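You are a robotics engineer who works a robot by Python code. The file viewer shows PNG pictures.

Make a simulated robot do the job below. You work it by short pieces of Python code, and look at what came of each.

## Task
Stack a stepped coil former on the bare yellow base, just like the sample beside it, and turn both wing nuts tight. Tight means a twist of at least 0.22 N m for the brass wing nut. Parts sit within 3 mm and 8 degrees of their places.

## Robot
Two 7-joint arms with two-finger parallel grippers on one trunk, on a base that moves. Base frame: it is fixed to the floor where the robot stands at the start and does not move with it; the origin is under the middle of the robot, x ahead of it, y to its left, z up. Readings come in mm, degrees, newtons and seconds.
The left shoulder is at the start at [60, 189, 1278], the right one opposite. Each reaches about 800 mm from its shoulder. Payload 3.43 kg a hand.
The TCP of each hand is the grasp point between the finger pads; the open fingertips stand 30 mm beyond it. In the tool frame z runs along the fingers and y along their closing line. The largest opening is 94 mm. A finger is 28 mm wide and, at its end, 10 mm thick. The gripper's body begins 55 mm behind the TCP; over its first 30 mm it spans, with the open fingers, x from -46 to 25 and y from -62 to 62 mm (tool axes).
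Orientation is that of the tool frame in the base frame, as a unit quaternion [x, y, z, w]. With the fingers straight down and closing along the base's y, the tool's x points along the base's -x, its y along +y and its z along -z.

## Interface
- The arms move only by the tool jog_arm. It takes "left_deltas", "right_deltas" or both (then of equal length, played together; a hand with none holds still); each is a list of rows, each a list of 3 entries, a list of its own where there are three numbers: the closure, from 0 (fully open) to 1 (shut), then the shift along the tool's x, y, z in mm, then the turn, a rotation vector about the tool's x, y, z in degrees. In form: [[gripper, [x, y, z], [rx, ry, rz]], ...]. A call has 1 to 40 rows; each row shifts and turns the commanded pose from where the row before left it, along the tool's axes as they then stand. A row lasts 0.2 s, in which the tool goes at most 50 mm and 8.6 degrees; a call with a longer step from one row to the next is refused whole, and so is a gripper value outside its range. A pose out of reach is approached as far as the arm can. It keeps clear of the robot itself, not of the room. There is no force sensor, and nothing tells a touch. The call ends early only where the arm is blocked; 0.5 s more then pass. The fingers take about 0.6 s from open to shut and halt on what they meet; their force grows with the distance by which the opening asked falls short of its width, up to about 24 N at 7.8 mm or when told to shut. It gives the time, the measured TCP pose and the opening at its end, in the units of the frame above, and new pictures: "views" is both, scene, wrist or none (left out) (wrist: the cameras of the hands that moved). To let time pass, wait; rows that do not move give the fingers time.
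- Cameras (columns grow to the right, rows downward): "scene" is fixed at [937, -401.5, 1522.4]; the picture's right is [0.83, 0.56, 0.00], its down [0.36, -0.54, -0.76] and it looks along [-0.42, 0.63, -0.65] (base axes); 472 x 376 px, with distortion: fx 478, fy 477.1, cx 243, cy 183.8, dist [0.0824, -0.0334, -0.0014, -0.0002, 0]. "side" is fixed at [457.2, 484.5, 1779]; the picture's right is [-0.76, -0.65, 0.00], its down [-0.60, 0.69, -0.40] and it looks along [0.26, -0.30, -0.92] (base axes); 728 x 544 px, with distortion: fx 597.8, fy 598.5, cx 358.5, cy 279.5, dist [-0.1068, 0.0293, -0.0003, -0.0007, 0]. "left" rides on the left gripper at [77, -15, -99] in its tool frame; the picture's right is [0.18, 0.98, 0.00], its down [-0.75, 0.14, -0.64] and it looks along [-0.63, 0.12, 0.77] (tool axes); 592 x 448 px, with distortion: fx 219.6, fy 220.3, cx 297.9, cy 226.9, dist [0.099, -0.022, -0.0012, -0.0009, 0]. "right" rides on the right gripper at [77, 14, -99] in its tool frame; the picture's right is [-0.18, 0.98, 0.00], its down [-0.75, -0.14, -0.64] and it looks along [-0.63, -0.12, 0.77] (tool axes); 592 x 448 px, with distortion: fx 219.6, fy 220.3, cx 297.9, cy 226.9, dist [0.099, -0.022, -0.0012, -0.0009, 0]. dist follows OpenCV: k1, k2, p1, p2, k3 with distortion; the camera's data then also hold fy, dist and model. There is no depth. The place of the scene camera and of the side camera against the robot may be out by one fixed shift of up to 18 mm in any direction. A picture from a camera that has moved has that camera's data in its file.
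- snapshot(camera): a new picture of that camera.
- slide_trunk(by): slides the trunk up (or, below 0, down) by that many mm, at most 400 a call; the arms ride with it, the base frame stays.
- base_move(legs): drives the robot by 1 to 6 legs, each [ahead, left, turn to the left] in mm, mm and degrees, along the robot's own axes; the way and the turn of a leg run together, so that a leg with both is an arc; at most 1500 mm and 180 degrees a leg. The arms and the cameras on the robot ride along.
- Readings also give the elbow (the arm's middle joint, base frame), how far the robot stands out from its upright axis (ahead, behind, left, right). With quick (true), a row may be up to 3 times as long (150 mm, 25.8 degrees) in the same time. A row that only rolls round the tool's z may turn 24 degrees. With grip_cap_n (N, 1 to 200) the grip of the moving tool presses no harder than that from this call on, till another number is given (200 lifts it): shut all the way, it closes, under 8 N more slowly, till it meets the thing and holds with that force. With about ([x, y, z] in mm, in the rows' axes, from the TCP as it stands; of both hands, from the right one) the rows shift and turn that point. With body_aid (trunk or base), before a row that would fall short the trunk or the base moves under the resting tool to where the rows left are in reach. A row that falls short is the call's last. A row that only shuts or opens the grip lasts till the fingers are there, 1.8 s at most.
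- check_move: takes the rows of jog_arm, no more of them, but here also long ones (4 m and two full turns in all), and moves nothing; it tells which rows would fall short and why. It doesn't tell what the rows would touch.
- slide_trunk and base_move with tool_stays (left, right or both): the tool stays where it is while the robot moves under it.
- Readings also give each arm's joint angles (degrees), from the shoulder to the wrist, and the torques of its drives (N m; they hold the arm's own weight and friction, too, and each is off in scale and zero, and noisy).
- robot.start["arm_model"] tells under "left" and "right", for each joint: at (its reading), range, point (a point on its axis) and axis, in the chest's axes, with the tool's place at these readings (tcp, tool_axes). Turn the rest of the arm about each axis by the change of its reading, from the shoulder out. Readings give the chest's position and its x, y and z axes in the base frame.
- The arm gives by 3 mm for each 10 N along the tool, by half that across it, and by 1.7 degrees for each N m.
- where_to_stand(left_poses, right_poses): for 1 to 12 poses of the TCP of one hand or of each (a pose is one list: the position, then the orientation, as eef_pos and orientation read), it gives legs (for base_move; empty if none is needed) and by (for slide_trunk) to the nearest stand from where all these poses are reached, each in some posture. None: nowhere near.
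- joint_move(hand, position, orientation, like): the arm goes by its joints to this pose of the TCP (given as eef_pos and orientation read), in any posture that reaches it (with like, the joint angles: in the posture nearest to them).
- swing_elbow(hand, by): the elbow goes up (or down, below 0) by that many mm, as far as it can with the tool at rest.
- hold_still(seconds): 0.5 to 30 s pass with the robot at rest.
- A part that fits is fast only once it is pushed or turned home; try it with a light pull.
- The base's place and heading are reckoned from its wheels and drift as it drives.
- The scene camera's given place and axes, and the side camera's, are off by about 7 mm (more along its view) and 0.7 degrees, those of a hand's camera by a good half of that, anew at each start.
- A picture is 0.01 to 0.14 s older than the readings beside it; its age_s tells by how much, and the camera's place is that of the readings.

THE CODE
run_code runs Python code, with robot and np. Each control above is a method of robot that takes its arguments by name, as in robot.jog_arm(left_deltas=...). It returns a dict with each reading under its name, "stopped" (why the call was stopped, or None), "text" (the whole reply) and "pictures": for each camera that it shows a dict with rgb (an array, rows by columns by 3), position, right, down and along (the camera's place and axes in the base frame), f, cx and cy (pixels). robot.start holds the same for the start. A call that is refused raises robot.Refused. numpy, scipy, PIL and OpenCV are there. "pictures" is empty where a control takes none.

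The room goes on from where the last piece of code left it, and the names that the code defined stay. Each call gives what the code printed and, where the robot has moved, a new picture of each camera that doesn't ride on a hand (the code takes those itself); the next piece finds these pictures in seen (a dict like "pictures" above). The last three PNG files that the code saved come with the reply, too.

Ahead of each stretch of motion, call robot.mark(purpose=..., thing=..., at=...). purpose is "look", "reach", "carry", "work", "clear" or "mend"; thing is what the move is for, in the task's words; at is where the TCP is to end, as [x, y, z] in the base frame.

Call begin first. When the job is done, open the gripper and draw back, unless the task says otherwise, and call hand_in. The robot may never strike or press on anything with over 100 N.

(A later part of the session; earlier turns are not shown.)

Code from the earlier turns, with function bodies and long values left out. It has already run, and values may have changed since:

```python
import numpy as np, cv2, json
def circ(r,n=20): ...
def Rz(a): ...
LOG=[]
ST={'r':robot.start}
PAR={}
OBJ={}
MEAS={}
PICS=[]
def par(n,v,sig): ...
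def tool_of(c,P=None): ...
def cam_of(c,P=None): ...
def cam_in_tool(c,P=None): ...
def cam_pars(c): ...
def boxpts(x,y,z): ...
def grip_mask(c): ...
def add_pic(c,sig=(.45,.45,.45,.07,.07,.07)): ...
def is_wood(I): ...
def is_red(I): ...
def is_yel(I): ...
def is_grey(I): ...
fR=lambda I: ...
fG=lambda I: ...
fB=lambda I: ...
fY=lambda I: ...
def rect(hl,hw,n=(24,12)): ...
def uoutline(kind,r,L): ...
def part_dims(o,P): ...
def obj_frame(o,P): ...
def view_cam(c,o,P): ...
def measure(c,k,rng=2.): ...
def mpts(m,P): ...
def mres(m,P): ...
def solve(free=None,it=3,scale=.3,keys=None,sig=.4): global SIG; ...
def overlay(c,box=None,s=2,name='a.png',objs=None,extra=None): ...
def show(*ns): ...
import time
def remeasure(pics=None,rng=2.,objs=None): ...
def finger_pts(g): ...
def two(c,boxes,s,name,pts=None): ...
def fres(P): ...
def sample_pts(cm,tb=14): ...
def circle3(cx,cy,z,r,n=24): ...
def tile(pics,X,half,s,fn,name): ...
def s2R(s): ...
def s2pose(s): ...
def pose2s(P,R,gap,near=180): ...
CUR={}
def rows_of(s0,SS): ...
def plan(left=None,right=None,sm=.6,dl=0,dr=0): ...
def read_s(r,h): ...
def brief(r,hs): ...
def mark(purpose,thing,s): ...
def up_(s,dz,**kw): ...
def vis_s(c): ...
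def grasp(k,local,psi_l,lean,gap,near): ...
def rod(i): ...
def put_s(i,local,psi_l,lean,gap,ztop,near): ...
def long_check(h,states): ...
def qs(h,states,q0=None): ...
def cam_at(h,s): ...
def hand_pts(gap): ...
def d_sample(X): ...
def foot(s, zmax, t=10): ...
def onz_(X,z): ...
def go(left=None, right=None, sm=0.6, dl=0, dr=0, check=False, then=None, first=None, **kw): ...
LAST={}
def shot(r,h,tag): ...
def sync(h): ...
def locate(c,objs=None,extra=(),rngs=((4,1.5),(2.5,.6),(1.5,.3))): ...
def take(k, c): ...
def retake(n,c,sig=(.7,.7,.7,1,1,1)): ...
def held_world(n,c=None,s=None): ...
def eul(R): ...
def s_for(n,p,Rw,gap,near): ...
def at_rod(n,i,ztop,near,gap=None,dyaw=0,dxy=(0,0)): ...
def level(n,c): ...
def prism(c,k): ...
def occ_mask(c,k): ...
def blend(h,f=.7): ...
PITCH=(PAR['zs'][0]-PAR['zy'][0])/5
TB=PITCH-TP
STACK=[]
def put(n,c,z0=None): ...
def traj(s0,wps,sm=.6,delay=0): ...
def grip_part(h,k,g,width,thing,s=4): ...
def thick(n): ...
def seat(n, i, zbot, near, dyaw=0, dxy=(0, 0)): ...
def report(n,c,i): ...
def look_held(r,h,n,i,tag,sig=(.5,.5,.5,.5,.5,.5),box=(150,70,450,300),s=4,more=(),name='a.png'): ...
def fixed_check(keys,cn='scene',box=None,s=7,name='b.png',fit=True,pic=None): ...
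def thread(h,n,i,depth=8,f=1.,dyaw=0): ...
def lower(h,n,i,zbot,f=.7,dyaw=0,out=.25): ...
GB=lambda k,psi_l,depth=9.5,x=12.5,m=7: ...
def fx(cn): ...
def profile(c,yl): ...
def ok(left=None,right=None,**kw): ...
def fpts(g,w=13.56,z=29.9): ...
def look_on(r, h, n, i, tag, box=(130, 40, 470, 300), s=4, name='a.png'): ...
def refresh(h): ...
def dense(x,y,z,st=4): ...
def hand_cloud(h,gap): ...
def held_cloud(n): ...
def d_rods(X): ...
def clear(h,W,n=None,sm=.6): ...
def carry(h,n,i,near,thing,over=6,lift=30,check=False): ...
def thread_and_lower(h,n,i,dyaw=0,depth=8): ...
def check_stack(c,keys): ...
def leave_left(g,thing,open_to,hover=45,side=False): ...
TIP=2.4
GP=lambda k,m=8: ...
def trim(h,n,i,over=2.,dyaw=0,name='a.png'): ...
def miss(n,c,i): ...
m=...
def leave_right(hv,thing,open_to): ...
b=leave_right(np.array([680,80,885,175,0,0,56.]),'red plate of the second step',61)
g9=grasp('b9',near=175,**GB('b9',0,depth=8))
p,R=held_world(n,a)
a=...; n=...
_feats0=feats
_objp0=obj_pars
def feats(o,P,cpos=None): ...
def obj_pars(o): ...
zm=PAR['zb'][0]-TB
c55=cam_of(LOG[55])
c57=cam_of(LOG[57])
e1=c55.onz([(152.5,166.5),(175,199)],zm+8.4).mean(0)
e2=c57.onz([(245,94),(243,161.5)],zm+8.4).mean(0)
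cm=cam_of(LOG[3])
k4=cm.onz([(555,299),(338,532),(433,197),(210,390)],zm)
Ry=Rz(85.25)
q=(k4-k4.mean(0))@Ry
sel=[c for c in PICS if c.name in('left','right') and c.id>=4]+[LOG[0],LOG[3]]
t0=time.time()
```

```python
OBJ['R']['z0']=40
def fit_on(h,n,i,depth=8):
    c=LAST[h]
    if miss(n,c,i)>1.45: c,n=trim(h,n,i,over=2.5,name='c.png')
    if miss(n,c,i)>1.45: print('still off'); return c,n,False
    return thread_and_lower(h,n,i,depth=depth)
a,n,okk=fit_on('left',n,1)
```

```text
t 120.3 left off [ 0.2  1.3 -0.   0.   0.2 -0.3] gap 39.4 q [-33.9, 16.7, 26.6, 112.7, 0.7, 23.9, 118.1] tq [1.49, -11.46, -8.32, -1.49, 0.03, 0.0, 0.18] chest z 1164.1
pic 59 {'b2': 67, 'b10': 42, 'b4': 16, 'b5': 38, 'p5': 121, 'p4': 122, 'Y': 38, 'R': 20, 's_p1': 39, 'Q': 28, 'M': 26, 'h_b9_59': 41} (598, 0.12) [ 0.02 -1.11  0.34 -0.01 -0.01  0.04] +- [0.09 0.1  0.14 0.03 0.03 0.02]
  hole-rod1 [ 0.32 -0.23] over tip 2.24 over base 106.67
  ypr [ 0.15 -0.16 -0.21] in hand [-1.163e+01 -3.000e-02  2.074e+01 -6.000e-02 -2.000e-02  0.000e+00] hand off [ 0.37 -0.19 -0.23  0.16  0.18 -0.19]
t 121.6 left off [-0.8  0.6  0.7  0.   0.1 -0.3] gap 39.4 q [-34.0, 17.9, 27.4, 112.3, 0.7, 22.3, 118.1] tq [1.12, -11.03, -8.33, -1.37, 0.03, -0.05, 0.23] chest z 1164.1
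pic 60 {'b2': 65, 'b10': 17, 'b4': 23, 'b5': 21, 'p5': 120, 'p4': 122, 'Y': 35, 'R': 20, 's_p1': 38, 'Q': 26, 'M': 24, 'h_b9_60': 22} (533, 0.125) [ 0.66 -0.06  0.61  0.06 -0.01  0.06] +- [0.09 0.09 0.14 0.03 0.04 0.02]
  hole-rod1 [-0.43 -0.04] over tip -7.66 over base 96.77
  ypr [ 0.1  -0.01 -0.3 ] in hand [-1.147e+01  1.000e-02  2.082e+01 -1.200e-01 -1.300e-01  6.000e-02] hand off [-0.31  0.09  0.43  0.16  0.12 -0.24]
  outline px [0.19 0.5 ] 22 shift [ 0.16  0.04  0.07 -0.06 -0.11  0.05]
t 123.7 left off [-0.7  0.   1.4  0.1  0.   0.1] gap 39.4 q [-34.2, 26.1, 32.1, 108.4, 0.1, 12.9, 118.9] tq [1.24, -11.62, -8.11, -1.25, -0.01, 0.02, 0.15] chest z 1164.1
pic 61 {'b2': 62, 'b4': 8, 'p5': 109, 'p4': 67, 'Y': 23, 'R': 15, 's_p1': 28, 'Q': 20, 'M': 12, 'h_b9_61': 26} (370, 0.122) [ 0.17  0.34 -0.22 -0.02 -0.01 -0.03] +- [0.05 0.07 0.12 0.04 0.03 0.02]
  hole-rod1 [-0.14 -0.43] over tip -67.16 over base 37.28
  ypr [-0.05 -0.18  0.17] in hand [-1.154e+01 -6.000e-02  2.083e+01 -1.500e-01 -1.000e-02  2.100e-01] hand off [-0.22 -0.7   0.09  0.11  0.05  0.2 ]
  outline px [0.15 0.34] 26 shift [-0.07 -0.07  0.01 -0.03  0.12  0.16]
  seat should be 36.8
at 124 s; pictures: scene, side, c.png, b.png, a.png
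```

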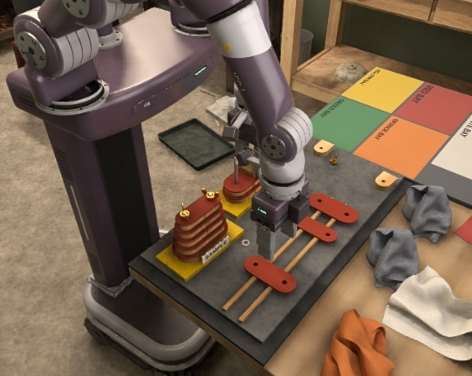

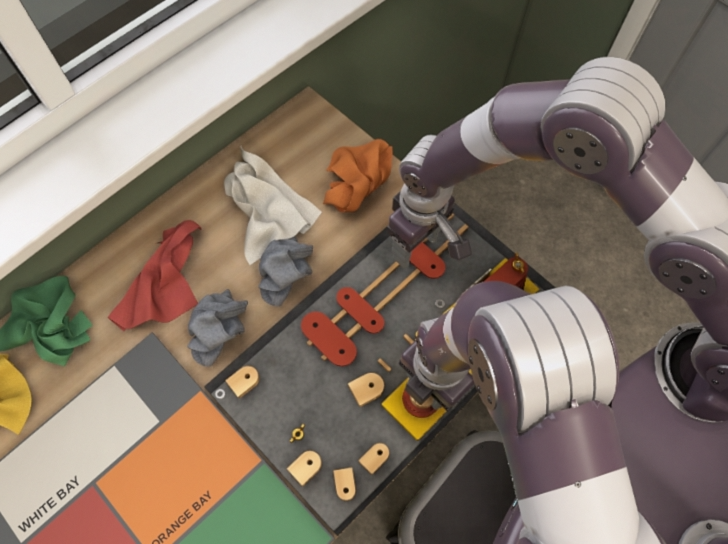

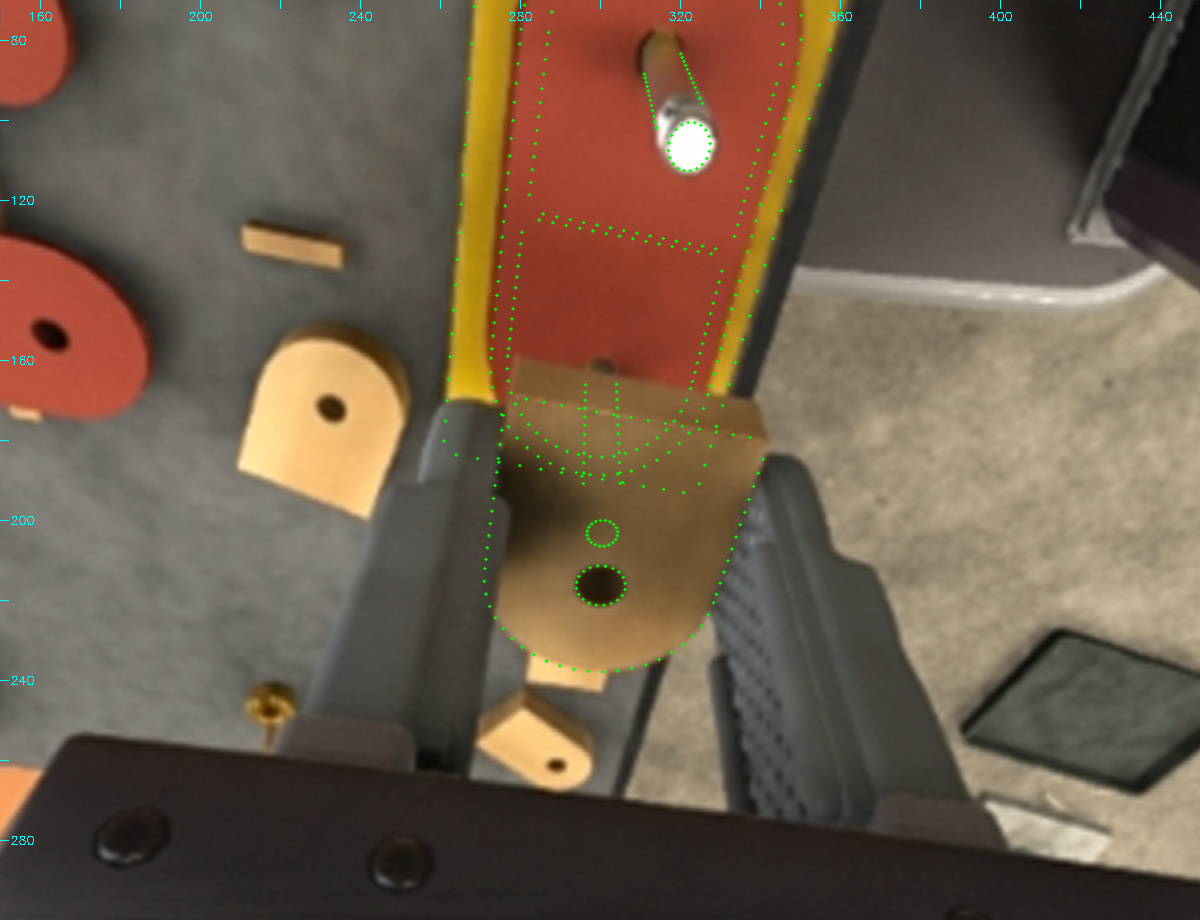

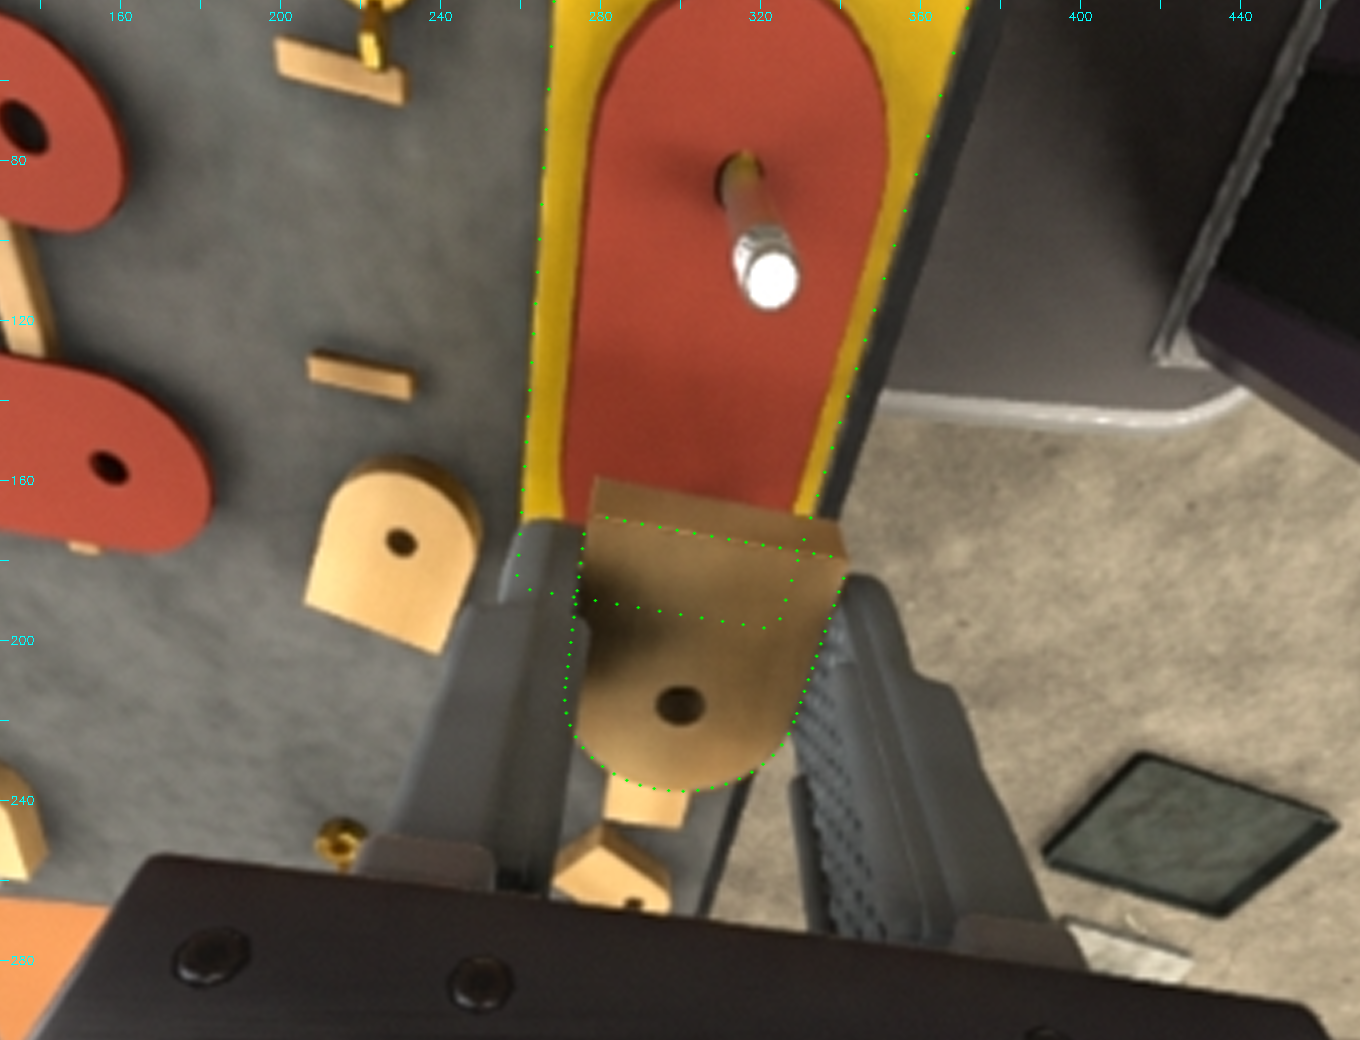

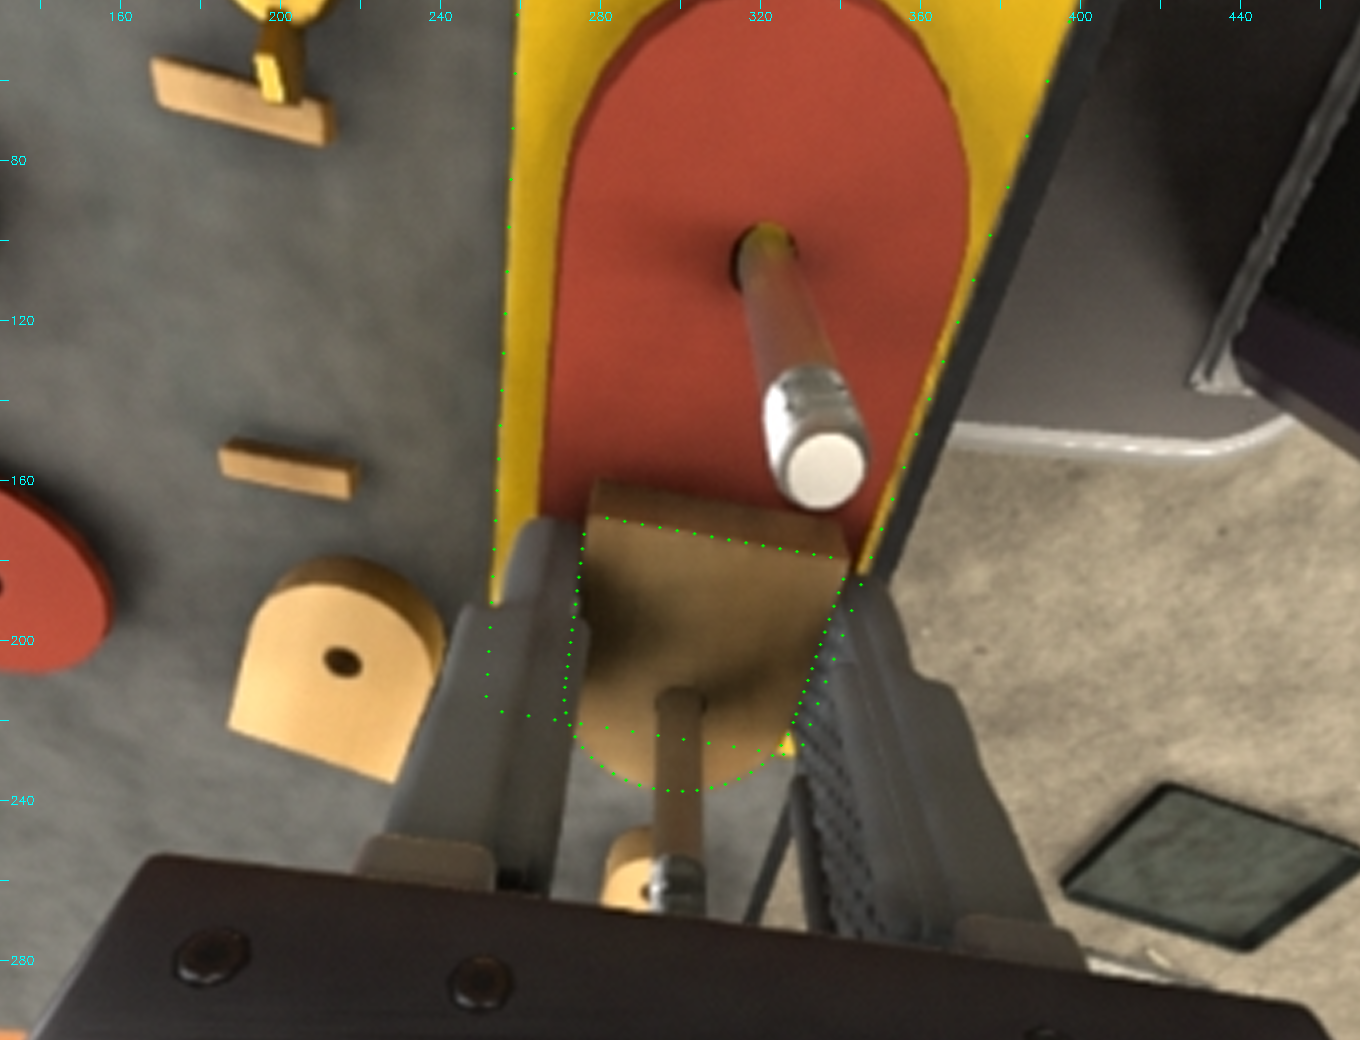

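```python
put(n,a)
G2=GB('b2',180,depth=7,x=16.3,m=5.5); g2=grasp('b2',near=250,**G2); print(g2.round(1))
a=leave_left(g2,'wooden half of the third step',47,hover=55,side=True)
check_stack(a,['s_b9'])
overlay(a,(150,20,470,260),4,'b.png',objs=['Y','b2','s_b9'],extra=cam_of(a).proj(onz_(foot(g2,PAR['zb'][0]),PAR['zy'][0])))
```

```text
[600.4 306.  822.7 249.3   0.    0.   45.5]
clearance [19. 19. 19. 19. 19. 19. 22. 21. 24. 28. 36. 44. 52. 53.] 68.0
t 126.3 left off [-0.9  1.9 -0.2  0.2 -0.  -0.1] gap 45.4 q [-19.2, 30.8, 27.6, 99.7, -0.4, 21.9, 89.0] tq [1.07, -13.39, -8.31, -1.47, 0.0, 0.04, 0.23] chest z 1164.1
pic 62 {'b2': 82, 'b6': 20, 'b4': 67, 'p5': 122, 'p4': 76, 'Y': 25, 'R': 20, 's_p1': 17, 'Q': 18, 'M': 33, 's_b9': 37} (517, 0.12) [ 0.46  0.3   0.6   0.03  0.   -0.07] +- [0.06 0.05 0.05 0.03 0.03 0.02]
hand off [-0.31  1.21  1.2   0.15 -0.07 -0.04]
pic 62 {'b2': 82, 'b6': 20, 'b4': 67, 'p5': 122, 'p4': 76, 'Y': 25, 'R': 20, 's_p1': 17, 'Q': 18, 'M': 33, 's_b9': 37} (517, 0.12) [ 0.43  0.34  0.62  0.   -0.01 -0.08] +- [0.06 0.05 0.05 0.03 0.03 0.02]
  s_b9 [-0.22 -0.26] yaw -0.39 [0.08 0.12 0.3 ]
at 126 s; pictures: scene, side, b.png
```

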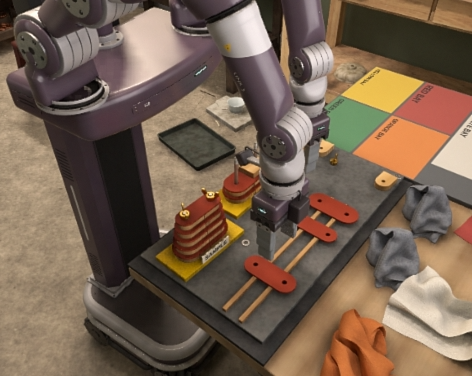

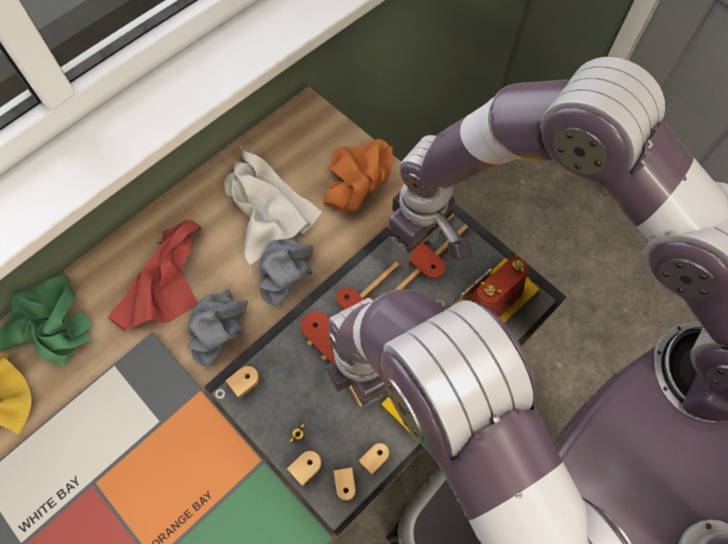

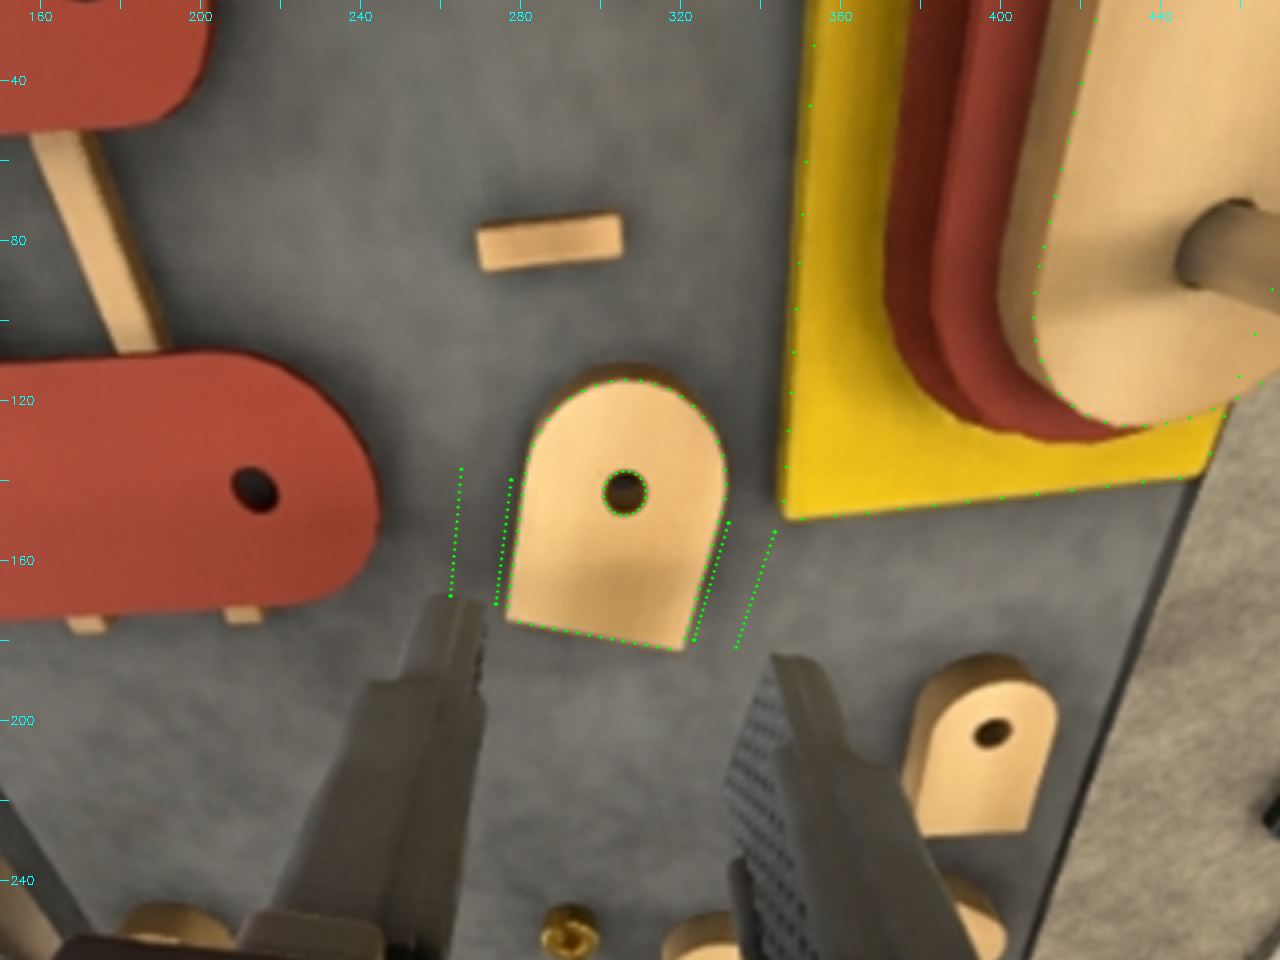

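```python
def d_stack(X):
    p,R=obj_frame(OBJ['Y'],PAR); q=(X-p)@R; dx=np.hypot(np.maximum(np.abs(q[:,0])-32,0),q[:,1]); best=1e9
    for k in STACK:
        o=OBJ[k]; r_=(30 if o['kind']=='p' else 26)-3*o['k'] if o['kind'] in 'bp' else 18; top=PAR[o['z']][0]-p[2]+(12 if o['kind']=='n' else 0)
        best=min(best,np.hypot(np.maximum(dx-r_,0),np.maximum(q[:,2]-top,0)).min())
    return best
def clear(h,W,n=None,sm=.6):
    T=traj(CUR[h],W,sm); T=np.array([T[i]+(T[i+1]-T[i])*f for i in range(len(T)-1) for f in(0,.5)]); o=[]
    for s in T:
        P,R=s2pose(s); X=hand_cloud(h,s[6] if n is None else ST['r'][h+'_finger_gap'])+[0,0,0]
        X[X[:,2]>29,2]+=TIP
        if n: X=np.r_[X,held_cloud(n)]
        X=P+X@R.T; o.append((d_rods(X),d_sample(X),d_stack(X) if n else 99))
    return np.array(o)
def carry(h,n,i,near,thing,over=6,lift=30,check=False,bow=None):
    sync(h); c0=CUR[h].copy(); H=seat(n,i,PAR['rod'][2]+over,near); top=up_(H,14)
    for f in (.55,.45,.35,.25,.15,.05):
        m=c0+(top-c0)*f; m[2]=top[2]; m[3]=c0[3]+(top[3]-c0[3])*.55
        if bow: m[0]=max(m[0],bow)
        W=[(up_(c0,lift),90),(m,200),(top,200),(H,60)]
        cl=clear(h,W,n); k=np.argmax(np.r_[np.linalg.norm(np.repeat(traj(CUR[h],W)[:-1,:2],2,0)-H[:2],axis=1),0]<8)
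        if (cl[:k].min(0)>=np.minimum(14,cl[0]-1)).all(): break
    else: raise RuntimeError('no clear way %s'%cl[:k].min(0))
    print('via',f,'clearance rods, sample, stack',cl[:k].min(0).round(1))
    if check: return go(**{h:W},check=True)
    kind=OBJ[n]['kind']; zb=PAR['zy'][0]+{'b':PITCH*OBJ[n].get('k',0),'p':PITCH*OBJ[n].get('k',0)+TB,'w':5*PITCH,'n':5*PITCH+1.6}[kind]
    mark('carry',thing,seat(n,i,zb,near))
    return go(**{h:W},views='wrist')
def fetch(h,k,g,width,i,near,thing,**kw):
    c,n=grip_part(h,k,g,width,thing); p,R=held_world(n,c)
    if not(abs(ST['r'][h+'_finger_gap']-(width-.8))<1 and np.abs(eul(R)[1:]).max()<1.5): raise RuntimeError('odd grip')
    level(n,c); r=carry(h,n,i,near,thing,**kw)
    return look_held(r,h,n,i,'over rod '+k,name='c.png')
g2=grasp('b2',near=250,**G2)
a,n=fetch('left','b2',g2,40,0,265,'wooden half of the third step')
```

```text
t 128.9 left off [ 1.  -0.2 -1.2  0.   0.1 -0.2] gap 39.4 q [-19.3, 39.5, 30.2, 94.5, -0.2, 15.9, 88.7] tq [1.37, -13.83, -9.04, -1.24, 0.03, 0.03, 0.25] chest z 1164.1
pic 63 {'b4': 76, 'p5': 124, 'p4': 33, 'Y': 20, 's_p1': 17, 'Q': 18, 'M': 13, 's_b9': 24, 'h_b2_63': 53} (378, 0.135) [ 0.73  0.31 -0.25 -0.02 -0.04 -0.05] +- [0.03 0.03 0.04 0.03 0.03 0.02]
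part [595.   291.19 829.58] [68.7  -0.11  0.98] was [594.65 290.79  69.33] [829.65] hand off [ 0.41 -0.19 -1.46 -0.05  0.08 -0.07]
via 0.35 clearance rods, sample, stack [15.4 82.3 26.9]
t 131.3 left off [-1.4 -0.5  0.3 -0.5  0.  -0. ] gap 39.4 q [-39.6, 18.2, 26.1, 108.2, 0.0, 27.6, 124.9] tq [2.41, -11.89, -8.13, -2.19, 0.09, -0.1, 0.13] chest z 1164.1
pic 64 {'b4': 78, 'p5': 120, 'p4': 122, 'Y': 37, 'SY': 15, 's_p1': 30, 'Q': 39, 'M': 34, 'h_b2_64': 33} (508, 0.153) [-0.14  0.14  0.98  0.03  0.02  0.05] +- [0.15 0.14 0.16 0.05 0.05 0.02]
  hole-rod0 [-1.02 -0.19] over tip 6.86 over base 111.29
  ypr [-0.47 -0.06  0.15] in hand [15.75  0.18 21.72 -0.15 -0.05  0.04] hand off [-0.94 -0.24  0.96 -0.43 -0.01 -0.01]
at 131 s; pictures: scene, side, a.png, c.png
```

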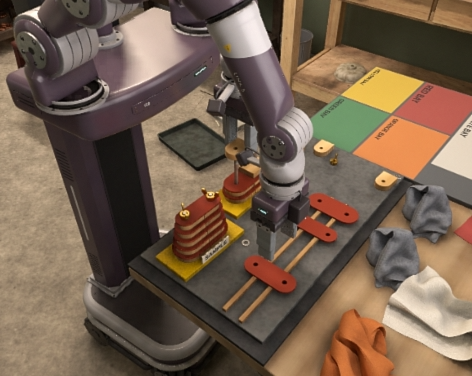

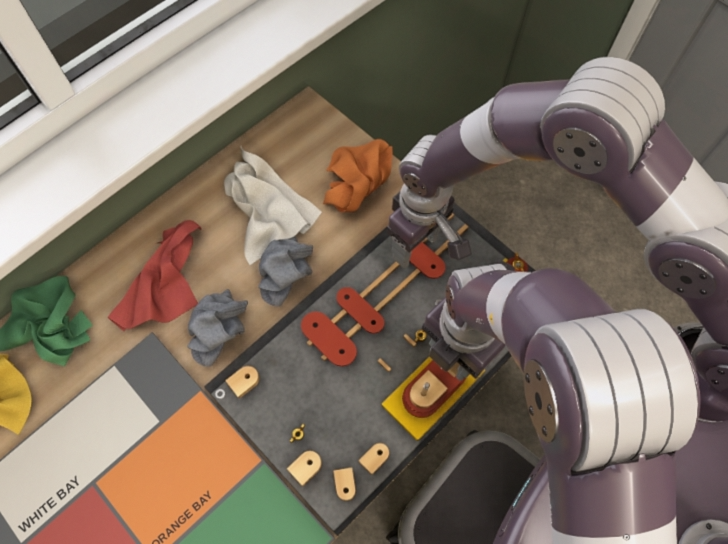

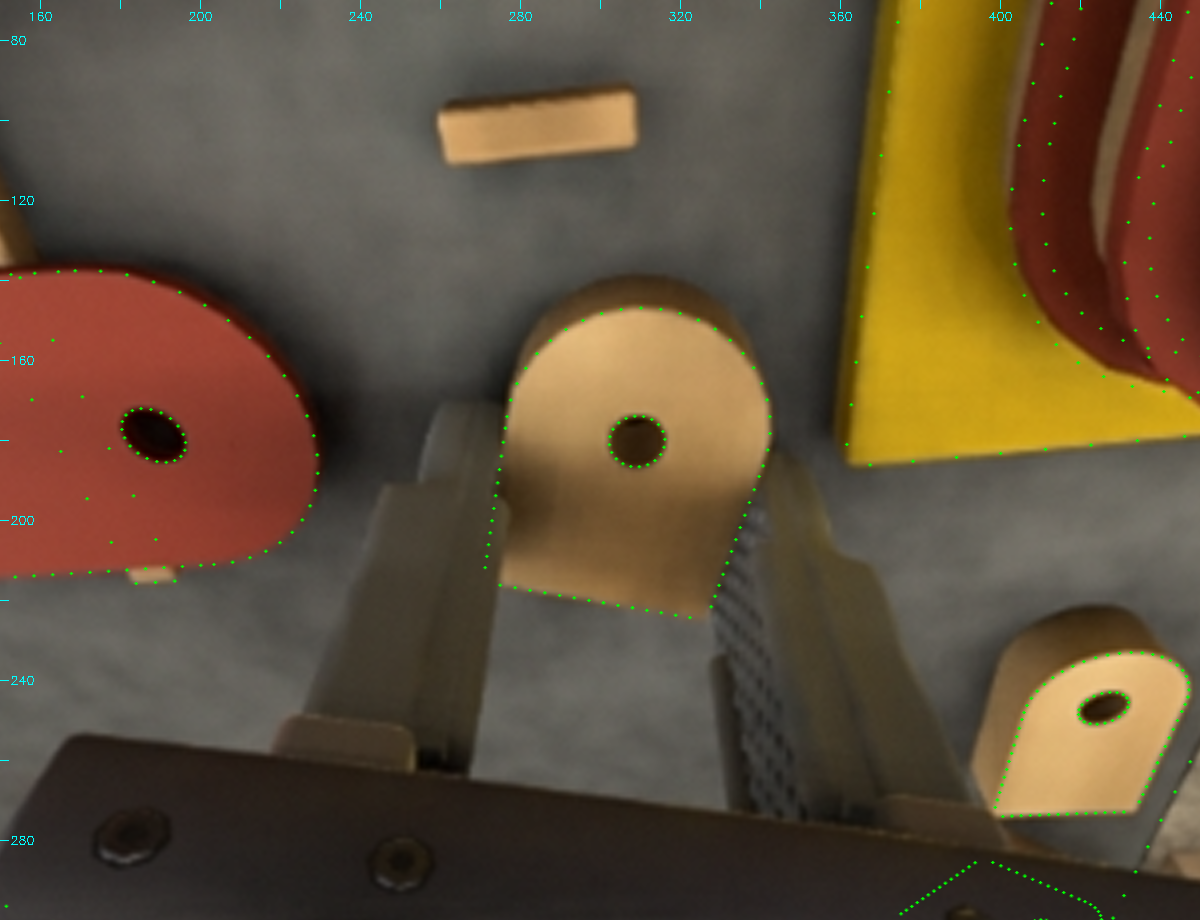

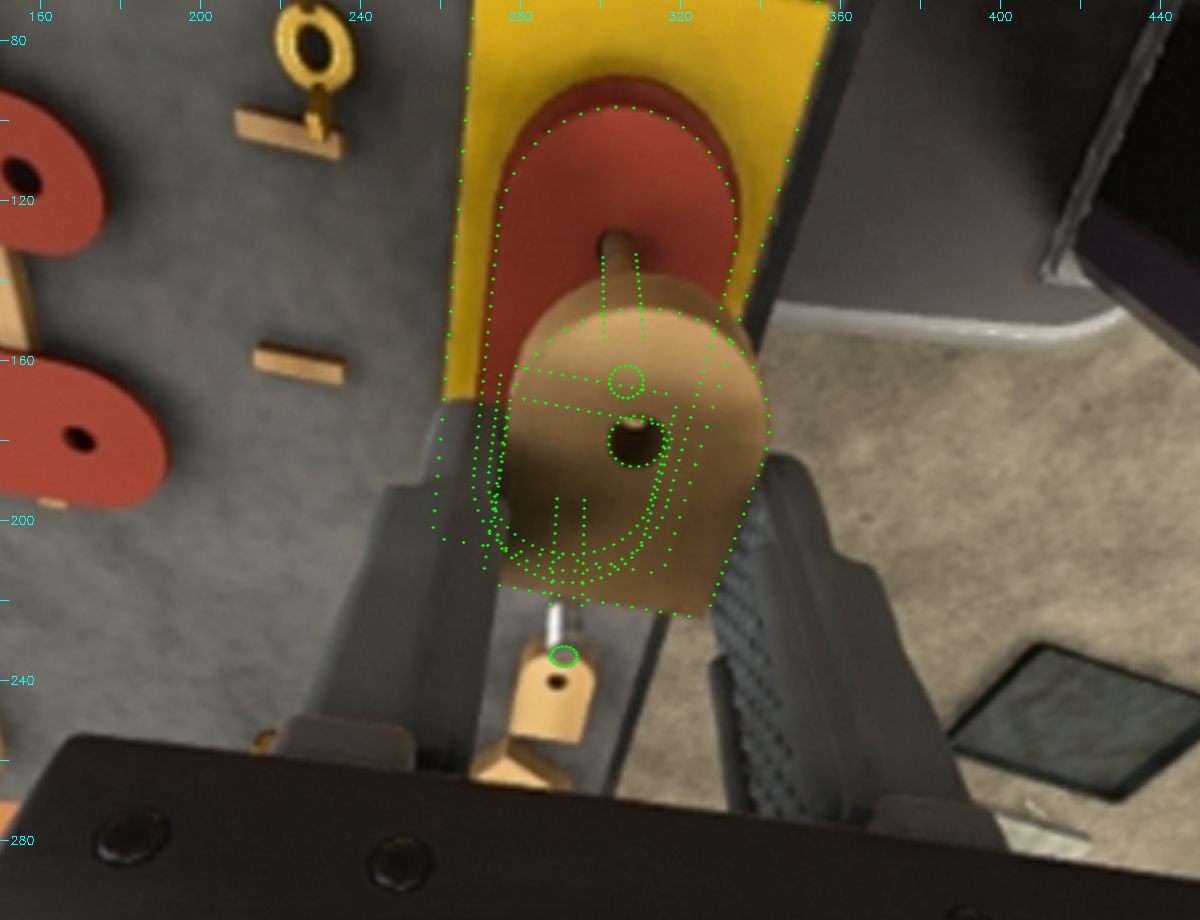

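```python
a,n,okk=thread_and_lower('left',n,0,dyaw=-.5)
```

```text
t 133.0 left off [-0.3  1.1 -0.6 -0.1 -0.  -0.2] gap 39.4 q [-39.3, 20.2, 27.2, 107.3, 0.0, 25.3, 124.6] tq [1.47, -11.29, -8.88, -2.25, 0.07, -0.08, 0.15] chest z 1164.1
pic 65 {'b4': 52, 'p5': 120, 'p4': 122, 'Y': 36, 'SY': 14, 's_p1': 27, 'Q': 38, 'M': 30, 'h_b2_65': 21} (460, 0.126) [ 0.46 -0.06  0.91  0.02 -0.01  0.02] +- [0.14 0.13 0.17 0.05 0.05 0.02]
  hole-rod0 [0.85 0.33] over tip -8.67 over base 95.77
  ypr [-0.5  -0.2   0.18] in hand [ 1.573e+01 -1.000e-02  2.170e+01 -1.700e-01 -1.700e-01  5.000e-02] hand off [ 0.67  0.29 -0.67  0.01 -0.08 -0.16]
  outline px [0.11 0.56] 21 shift [-0.02 -0.19 -0.02 -0.02 -0.12  0.01]
t 135.3 left off [-0.1  0.6  0.2 -0.1  0.1 -0.1] gap 39.4 q [-39.4, 28.1, 31.4, 103.7, 0.4, 16.6, 124.3] tq [0.51, -13.3, -8.94, -1.5, 0.07, -0.18, 0.14] chest z 1164.1
pic 66 {'p5': 127, 'p4': 86, 'Y': 32, 'SY': 11, 's_p1': 16, 'Q': 30, 'M': 12, 's_b9': 11, 'h_b2_66': 26} (351, 0.159) [ 0.81 -0.82 -0.69 -0.01 -0.03  0.06] +- [0.09 0.09 0.16 0.05 0.05 0.02]
  hole-rod0 [ 0.56 -0.46] over tip -67.55 over base 36.88
  ypr [-0.62  0.26  0.13] in hand [ 1.576e+01  6.000e-02  2.172e+01 -2.900e-01  1.000e-02  1.600e-01] hand off [ 0.69 -0.13 -0.32 -0.    0.07 -0.01]
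  outline px [0.11 0.26] 26 shift [ 0.03  0.07  0.03 -0.12  0.19  0.11]
  seat should be 36.8
at 135 s; pictures: scene, side, b.png, a.png
```

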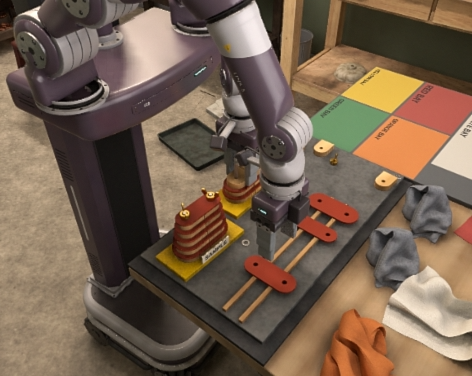

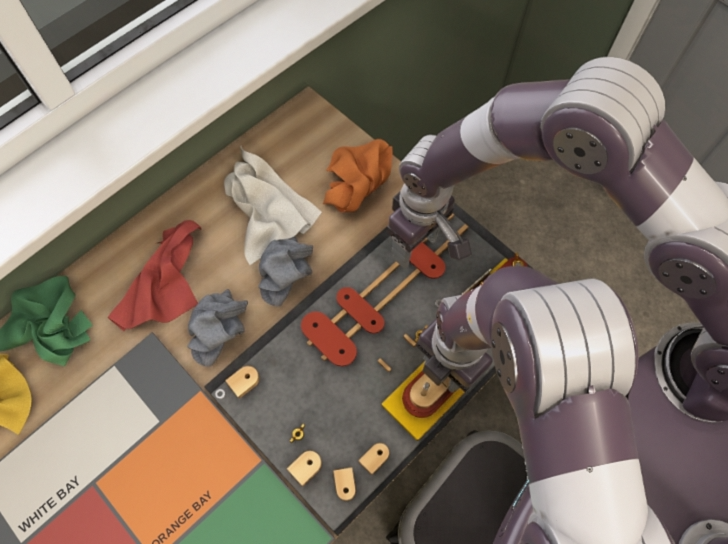

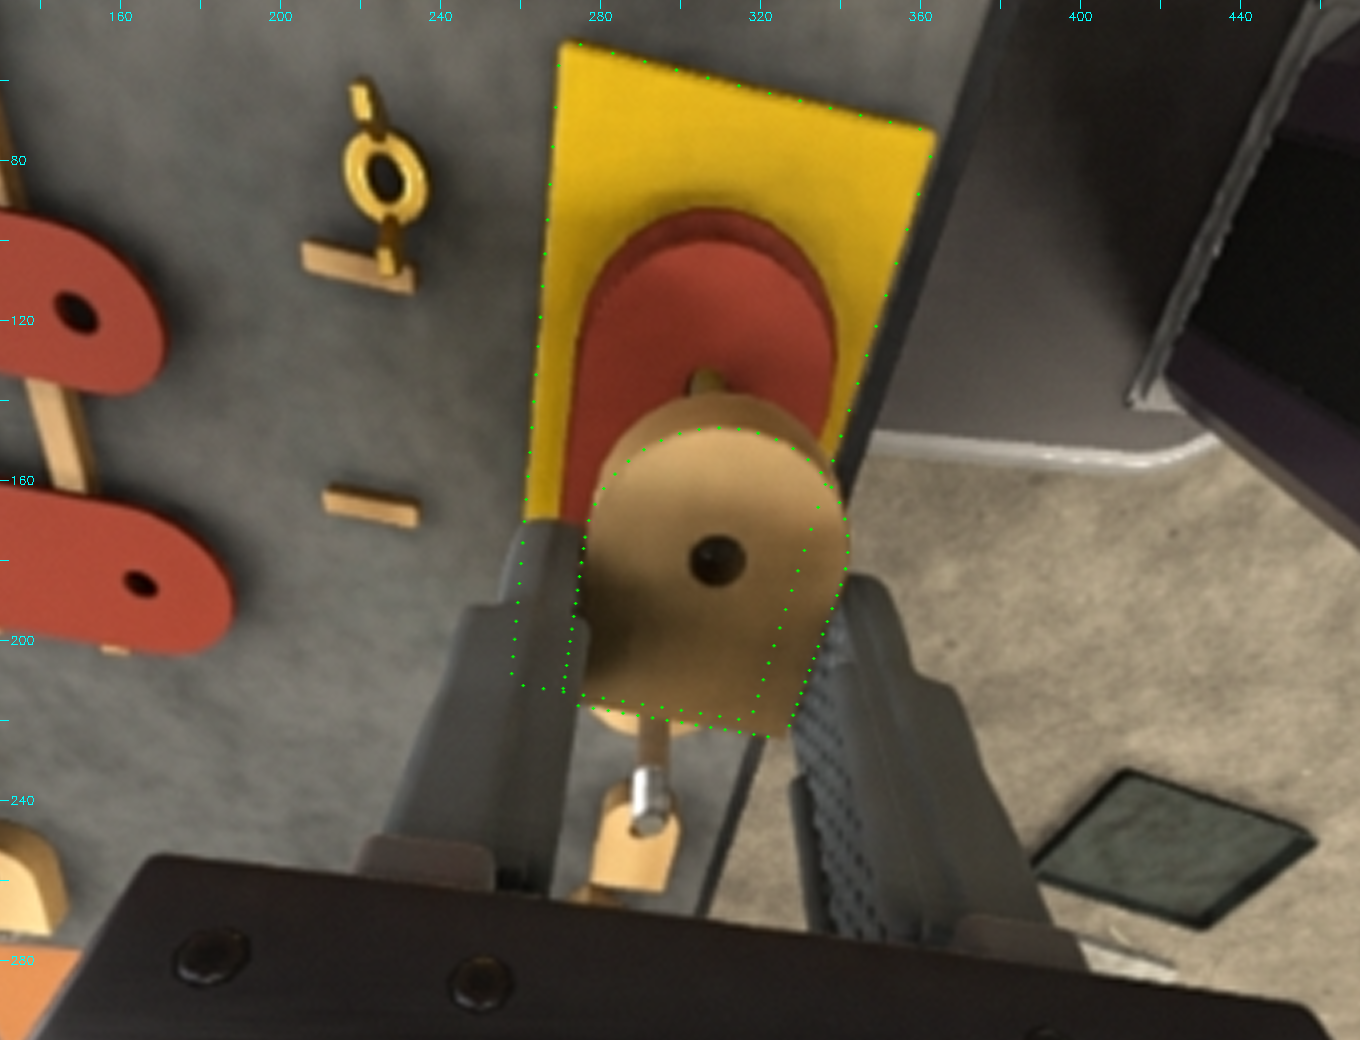

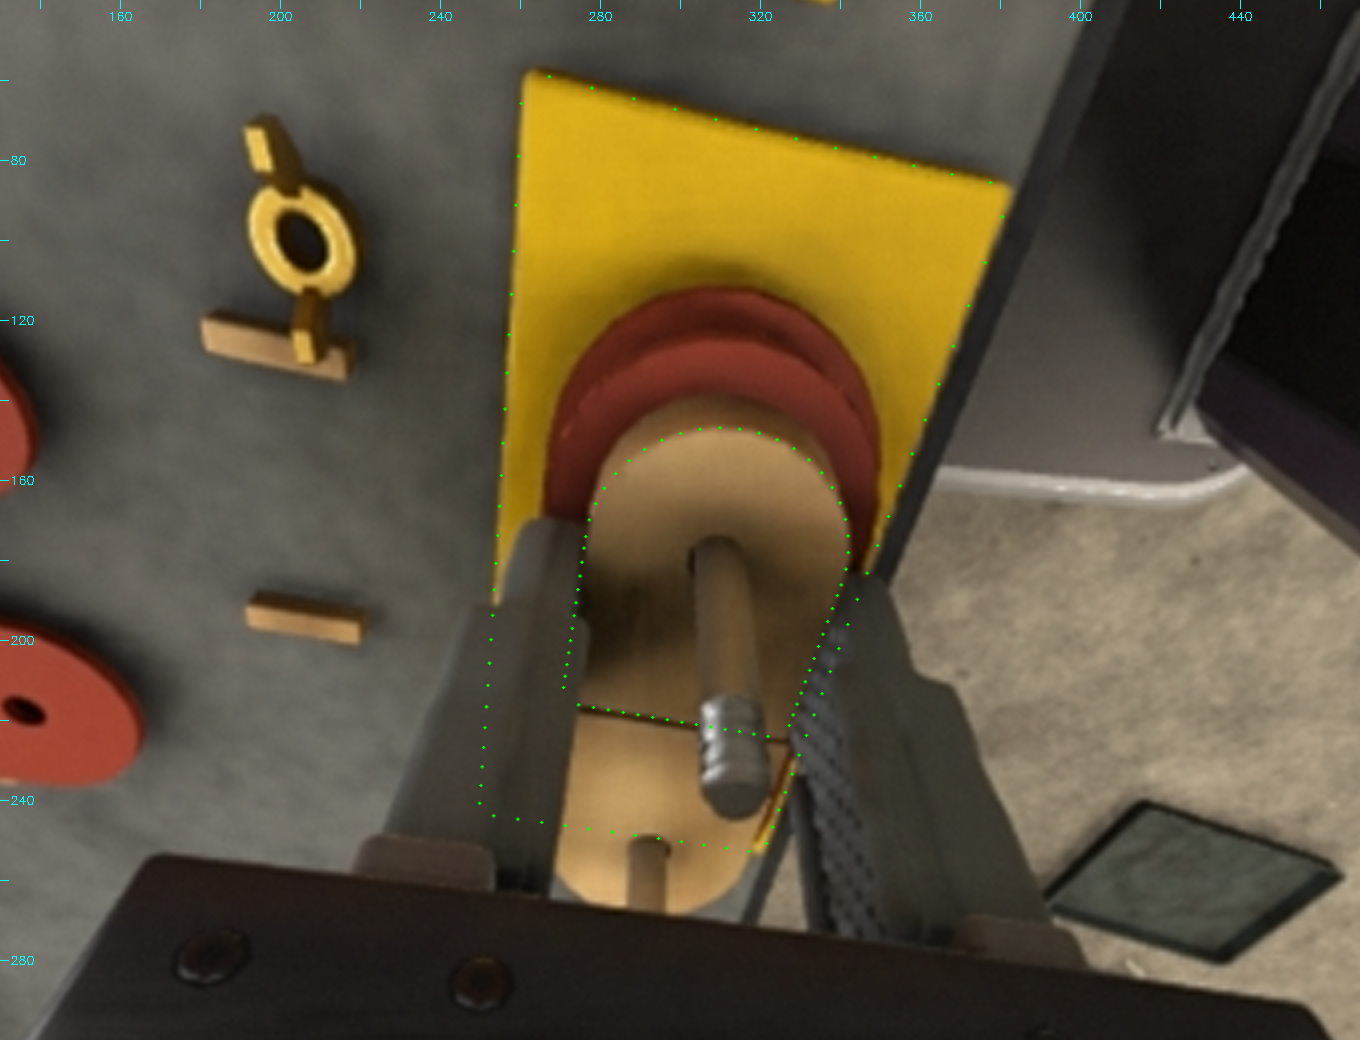

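```python
put(n,a)
G6=GB('b6',180,depth=7.5,x=13); g6=grasp('b6',near=260,**G6); print(g6.round(1))
a=leave_left(g6,'wooden half of the third step',47,hover=50,side=True)
check_stack(a,['s_b2','s_b9'])
overlay(a,None,2,'b.png',extra=cam_of(a).proj(onz_(foot(g6,PAR['zb'][0]),PAR['zb'][0])))
b=refresh('right'); sync('right'); gp=grasp('p5',near=175,**GP('p5'))
mark('reach','red plate of the third step',gp)
r=go(right=[(up_(gp,40),200),(up_(gp,18),80)],views='wrist')
b=shot(r,'right','pre p5'); locate(b); print('hand off',(vis_s(b)-CUR['right'])[:6].round(2))
overlay(b,None,2,'a.png',extra=cam_of(b).proj(onz_(foot(gp,PAR['zp'][0]),PAR['zp'][0])))
```

```text
[588.4 456.8 822.2 265.3   0.    0.   41. ]
clearance [ 19.  19.  19.  20.  23.  22.  19.  19.  19.  20.  24.  31.  41.  54.
  68.  74.  75.  79.  85.  93. 103. 113. 123. 125.] 53.0
t 139.0 left off [-1.2  1.1  0.6 -0.1  0.2 -0. ] gap 41.3 q [4.9, 26.6, 32.2, 104.4, 0.2, 16.7, 80.1] tq [1.35, -11.79, -8.69, -1.02, -0.01, -0.1, 0.26] chest z 1163.2
pic 67 {'b6': 82, 'b10': 72, 'b4': 56, 'b5': 82, 'M': 33} (325, 0.095) [ 0.64 -0.66 -0.02  0.04 -0.06  0.06] +- [0.08 0.08 0.08 0.06 0.03 0.01]
hand off [-0.95 -0.19  0.11 -0.01  0.08  0.03]
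pic 67 {'b6': 82, 'b10': 72, 'b4': 56, 'b5': 82, 'M': 33} (325, 0.094) [ 0.64 -0.66 -0.02  0.04 -0.06  0.05] +- [0.08 0.08 0.08 0.06 0.03 0.01]
  s_b2 [ 0.59 -0.4 ] yaw -0.62 [1. 1. 2.]
  s_b9 [-0.18 -0.38] yaw -0.05 [1. 1. 2.]
pic 68 {'p5': 80, 'p2': 118, 'p4': 126, 'Q': 96, 'M': 37} (457, 0.111) [-0.19 -0.27 -0.29 -0.03 -0.01 -0.  ] +- [0.11 0.09 0.1  0.04 0.06 0.02]
t 141.2 right off [-0.4  0.   0.6 -0.   0.1  0.3] gap 55.9 q [-26.7, 65.1, -0.6, 75.9, -0.2, 39.6, 31.8] tq [0.05, -17.11, -9.26, -3.88, -0.03, -0.05, -0.08] chest z 1163.0
pic 69 {'b10': 81, 'p5': 122, 'p2': 70, 'p4': 73, 'Q': 63, 'M': 30} (439, 0.137) [ 1.08  0.06 -1.03  0.06 -0.01 -0.04] +- [0.06 0.05 0.05 0.02 0.06 0.02]
hand off [ 0.12 -0.06 -0.44 -0.15  0.1   0.12]
at 141 s; pictures: scene, side, b.png, a.png
```

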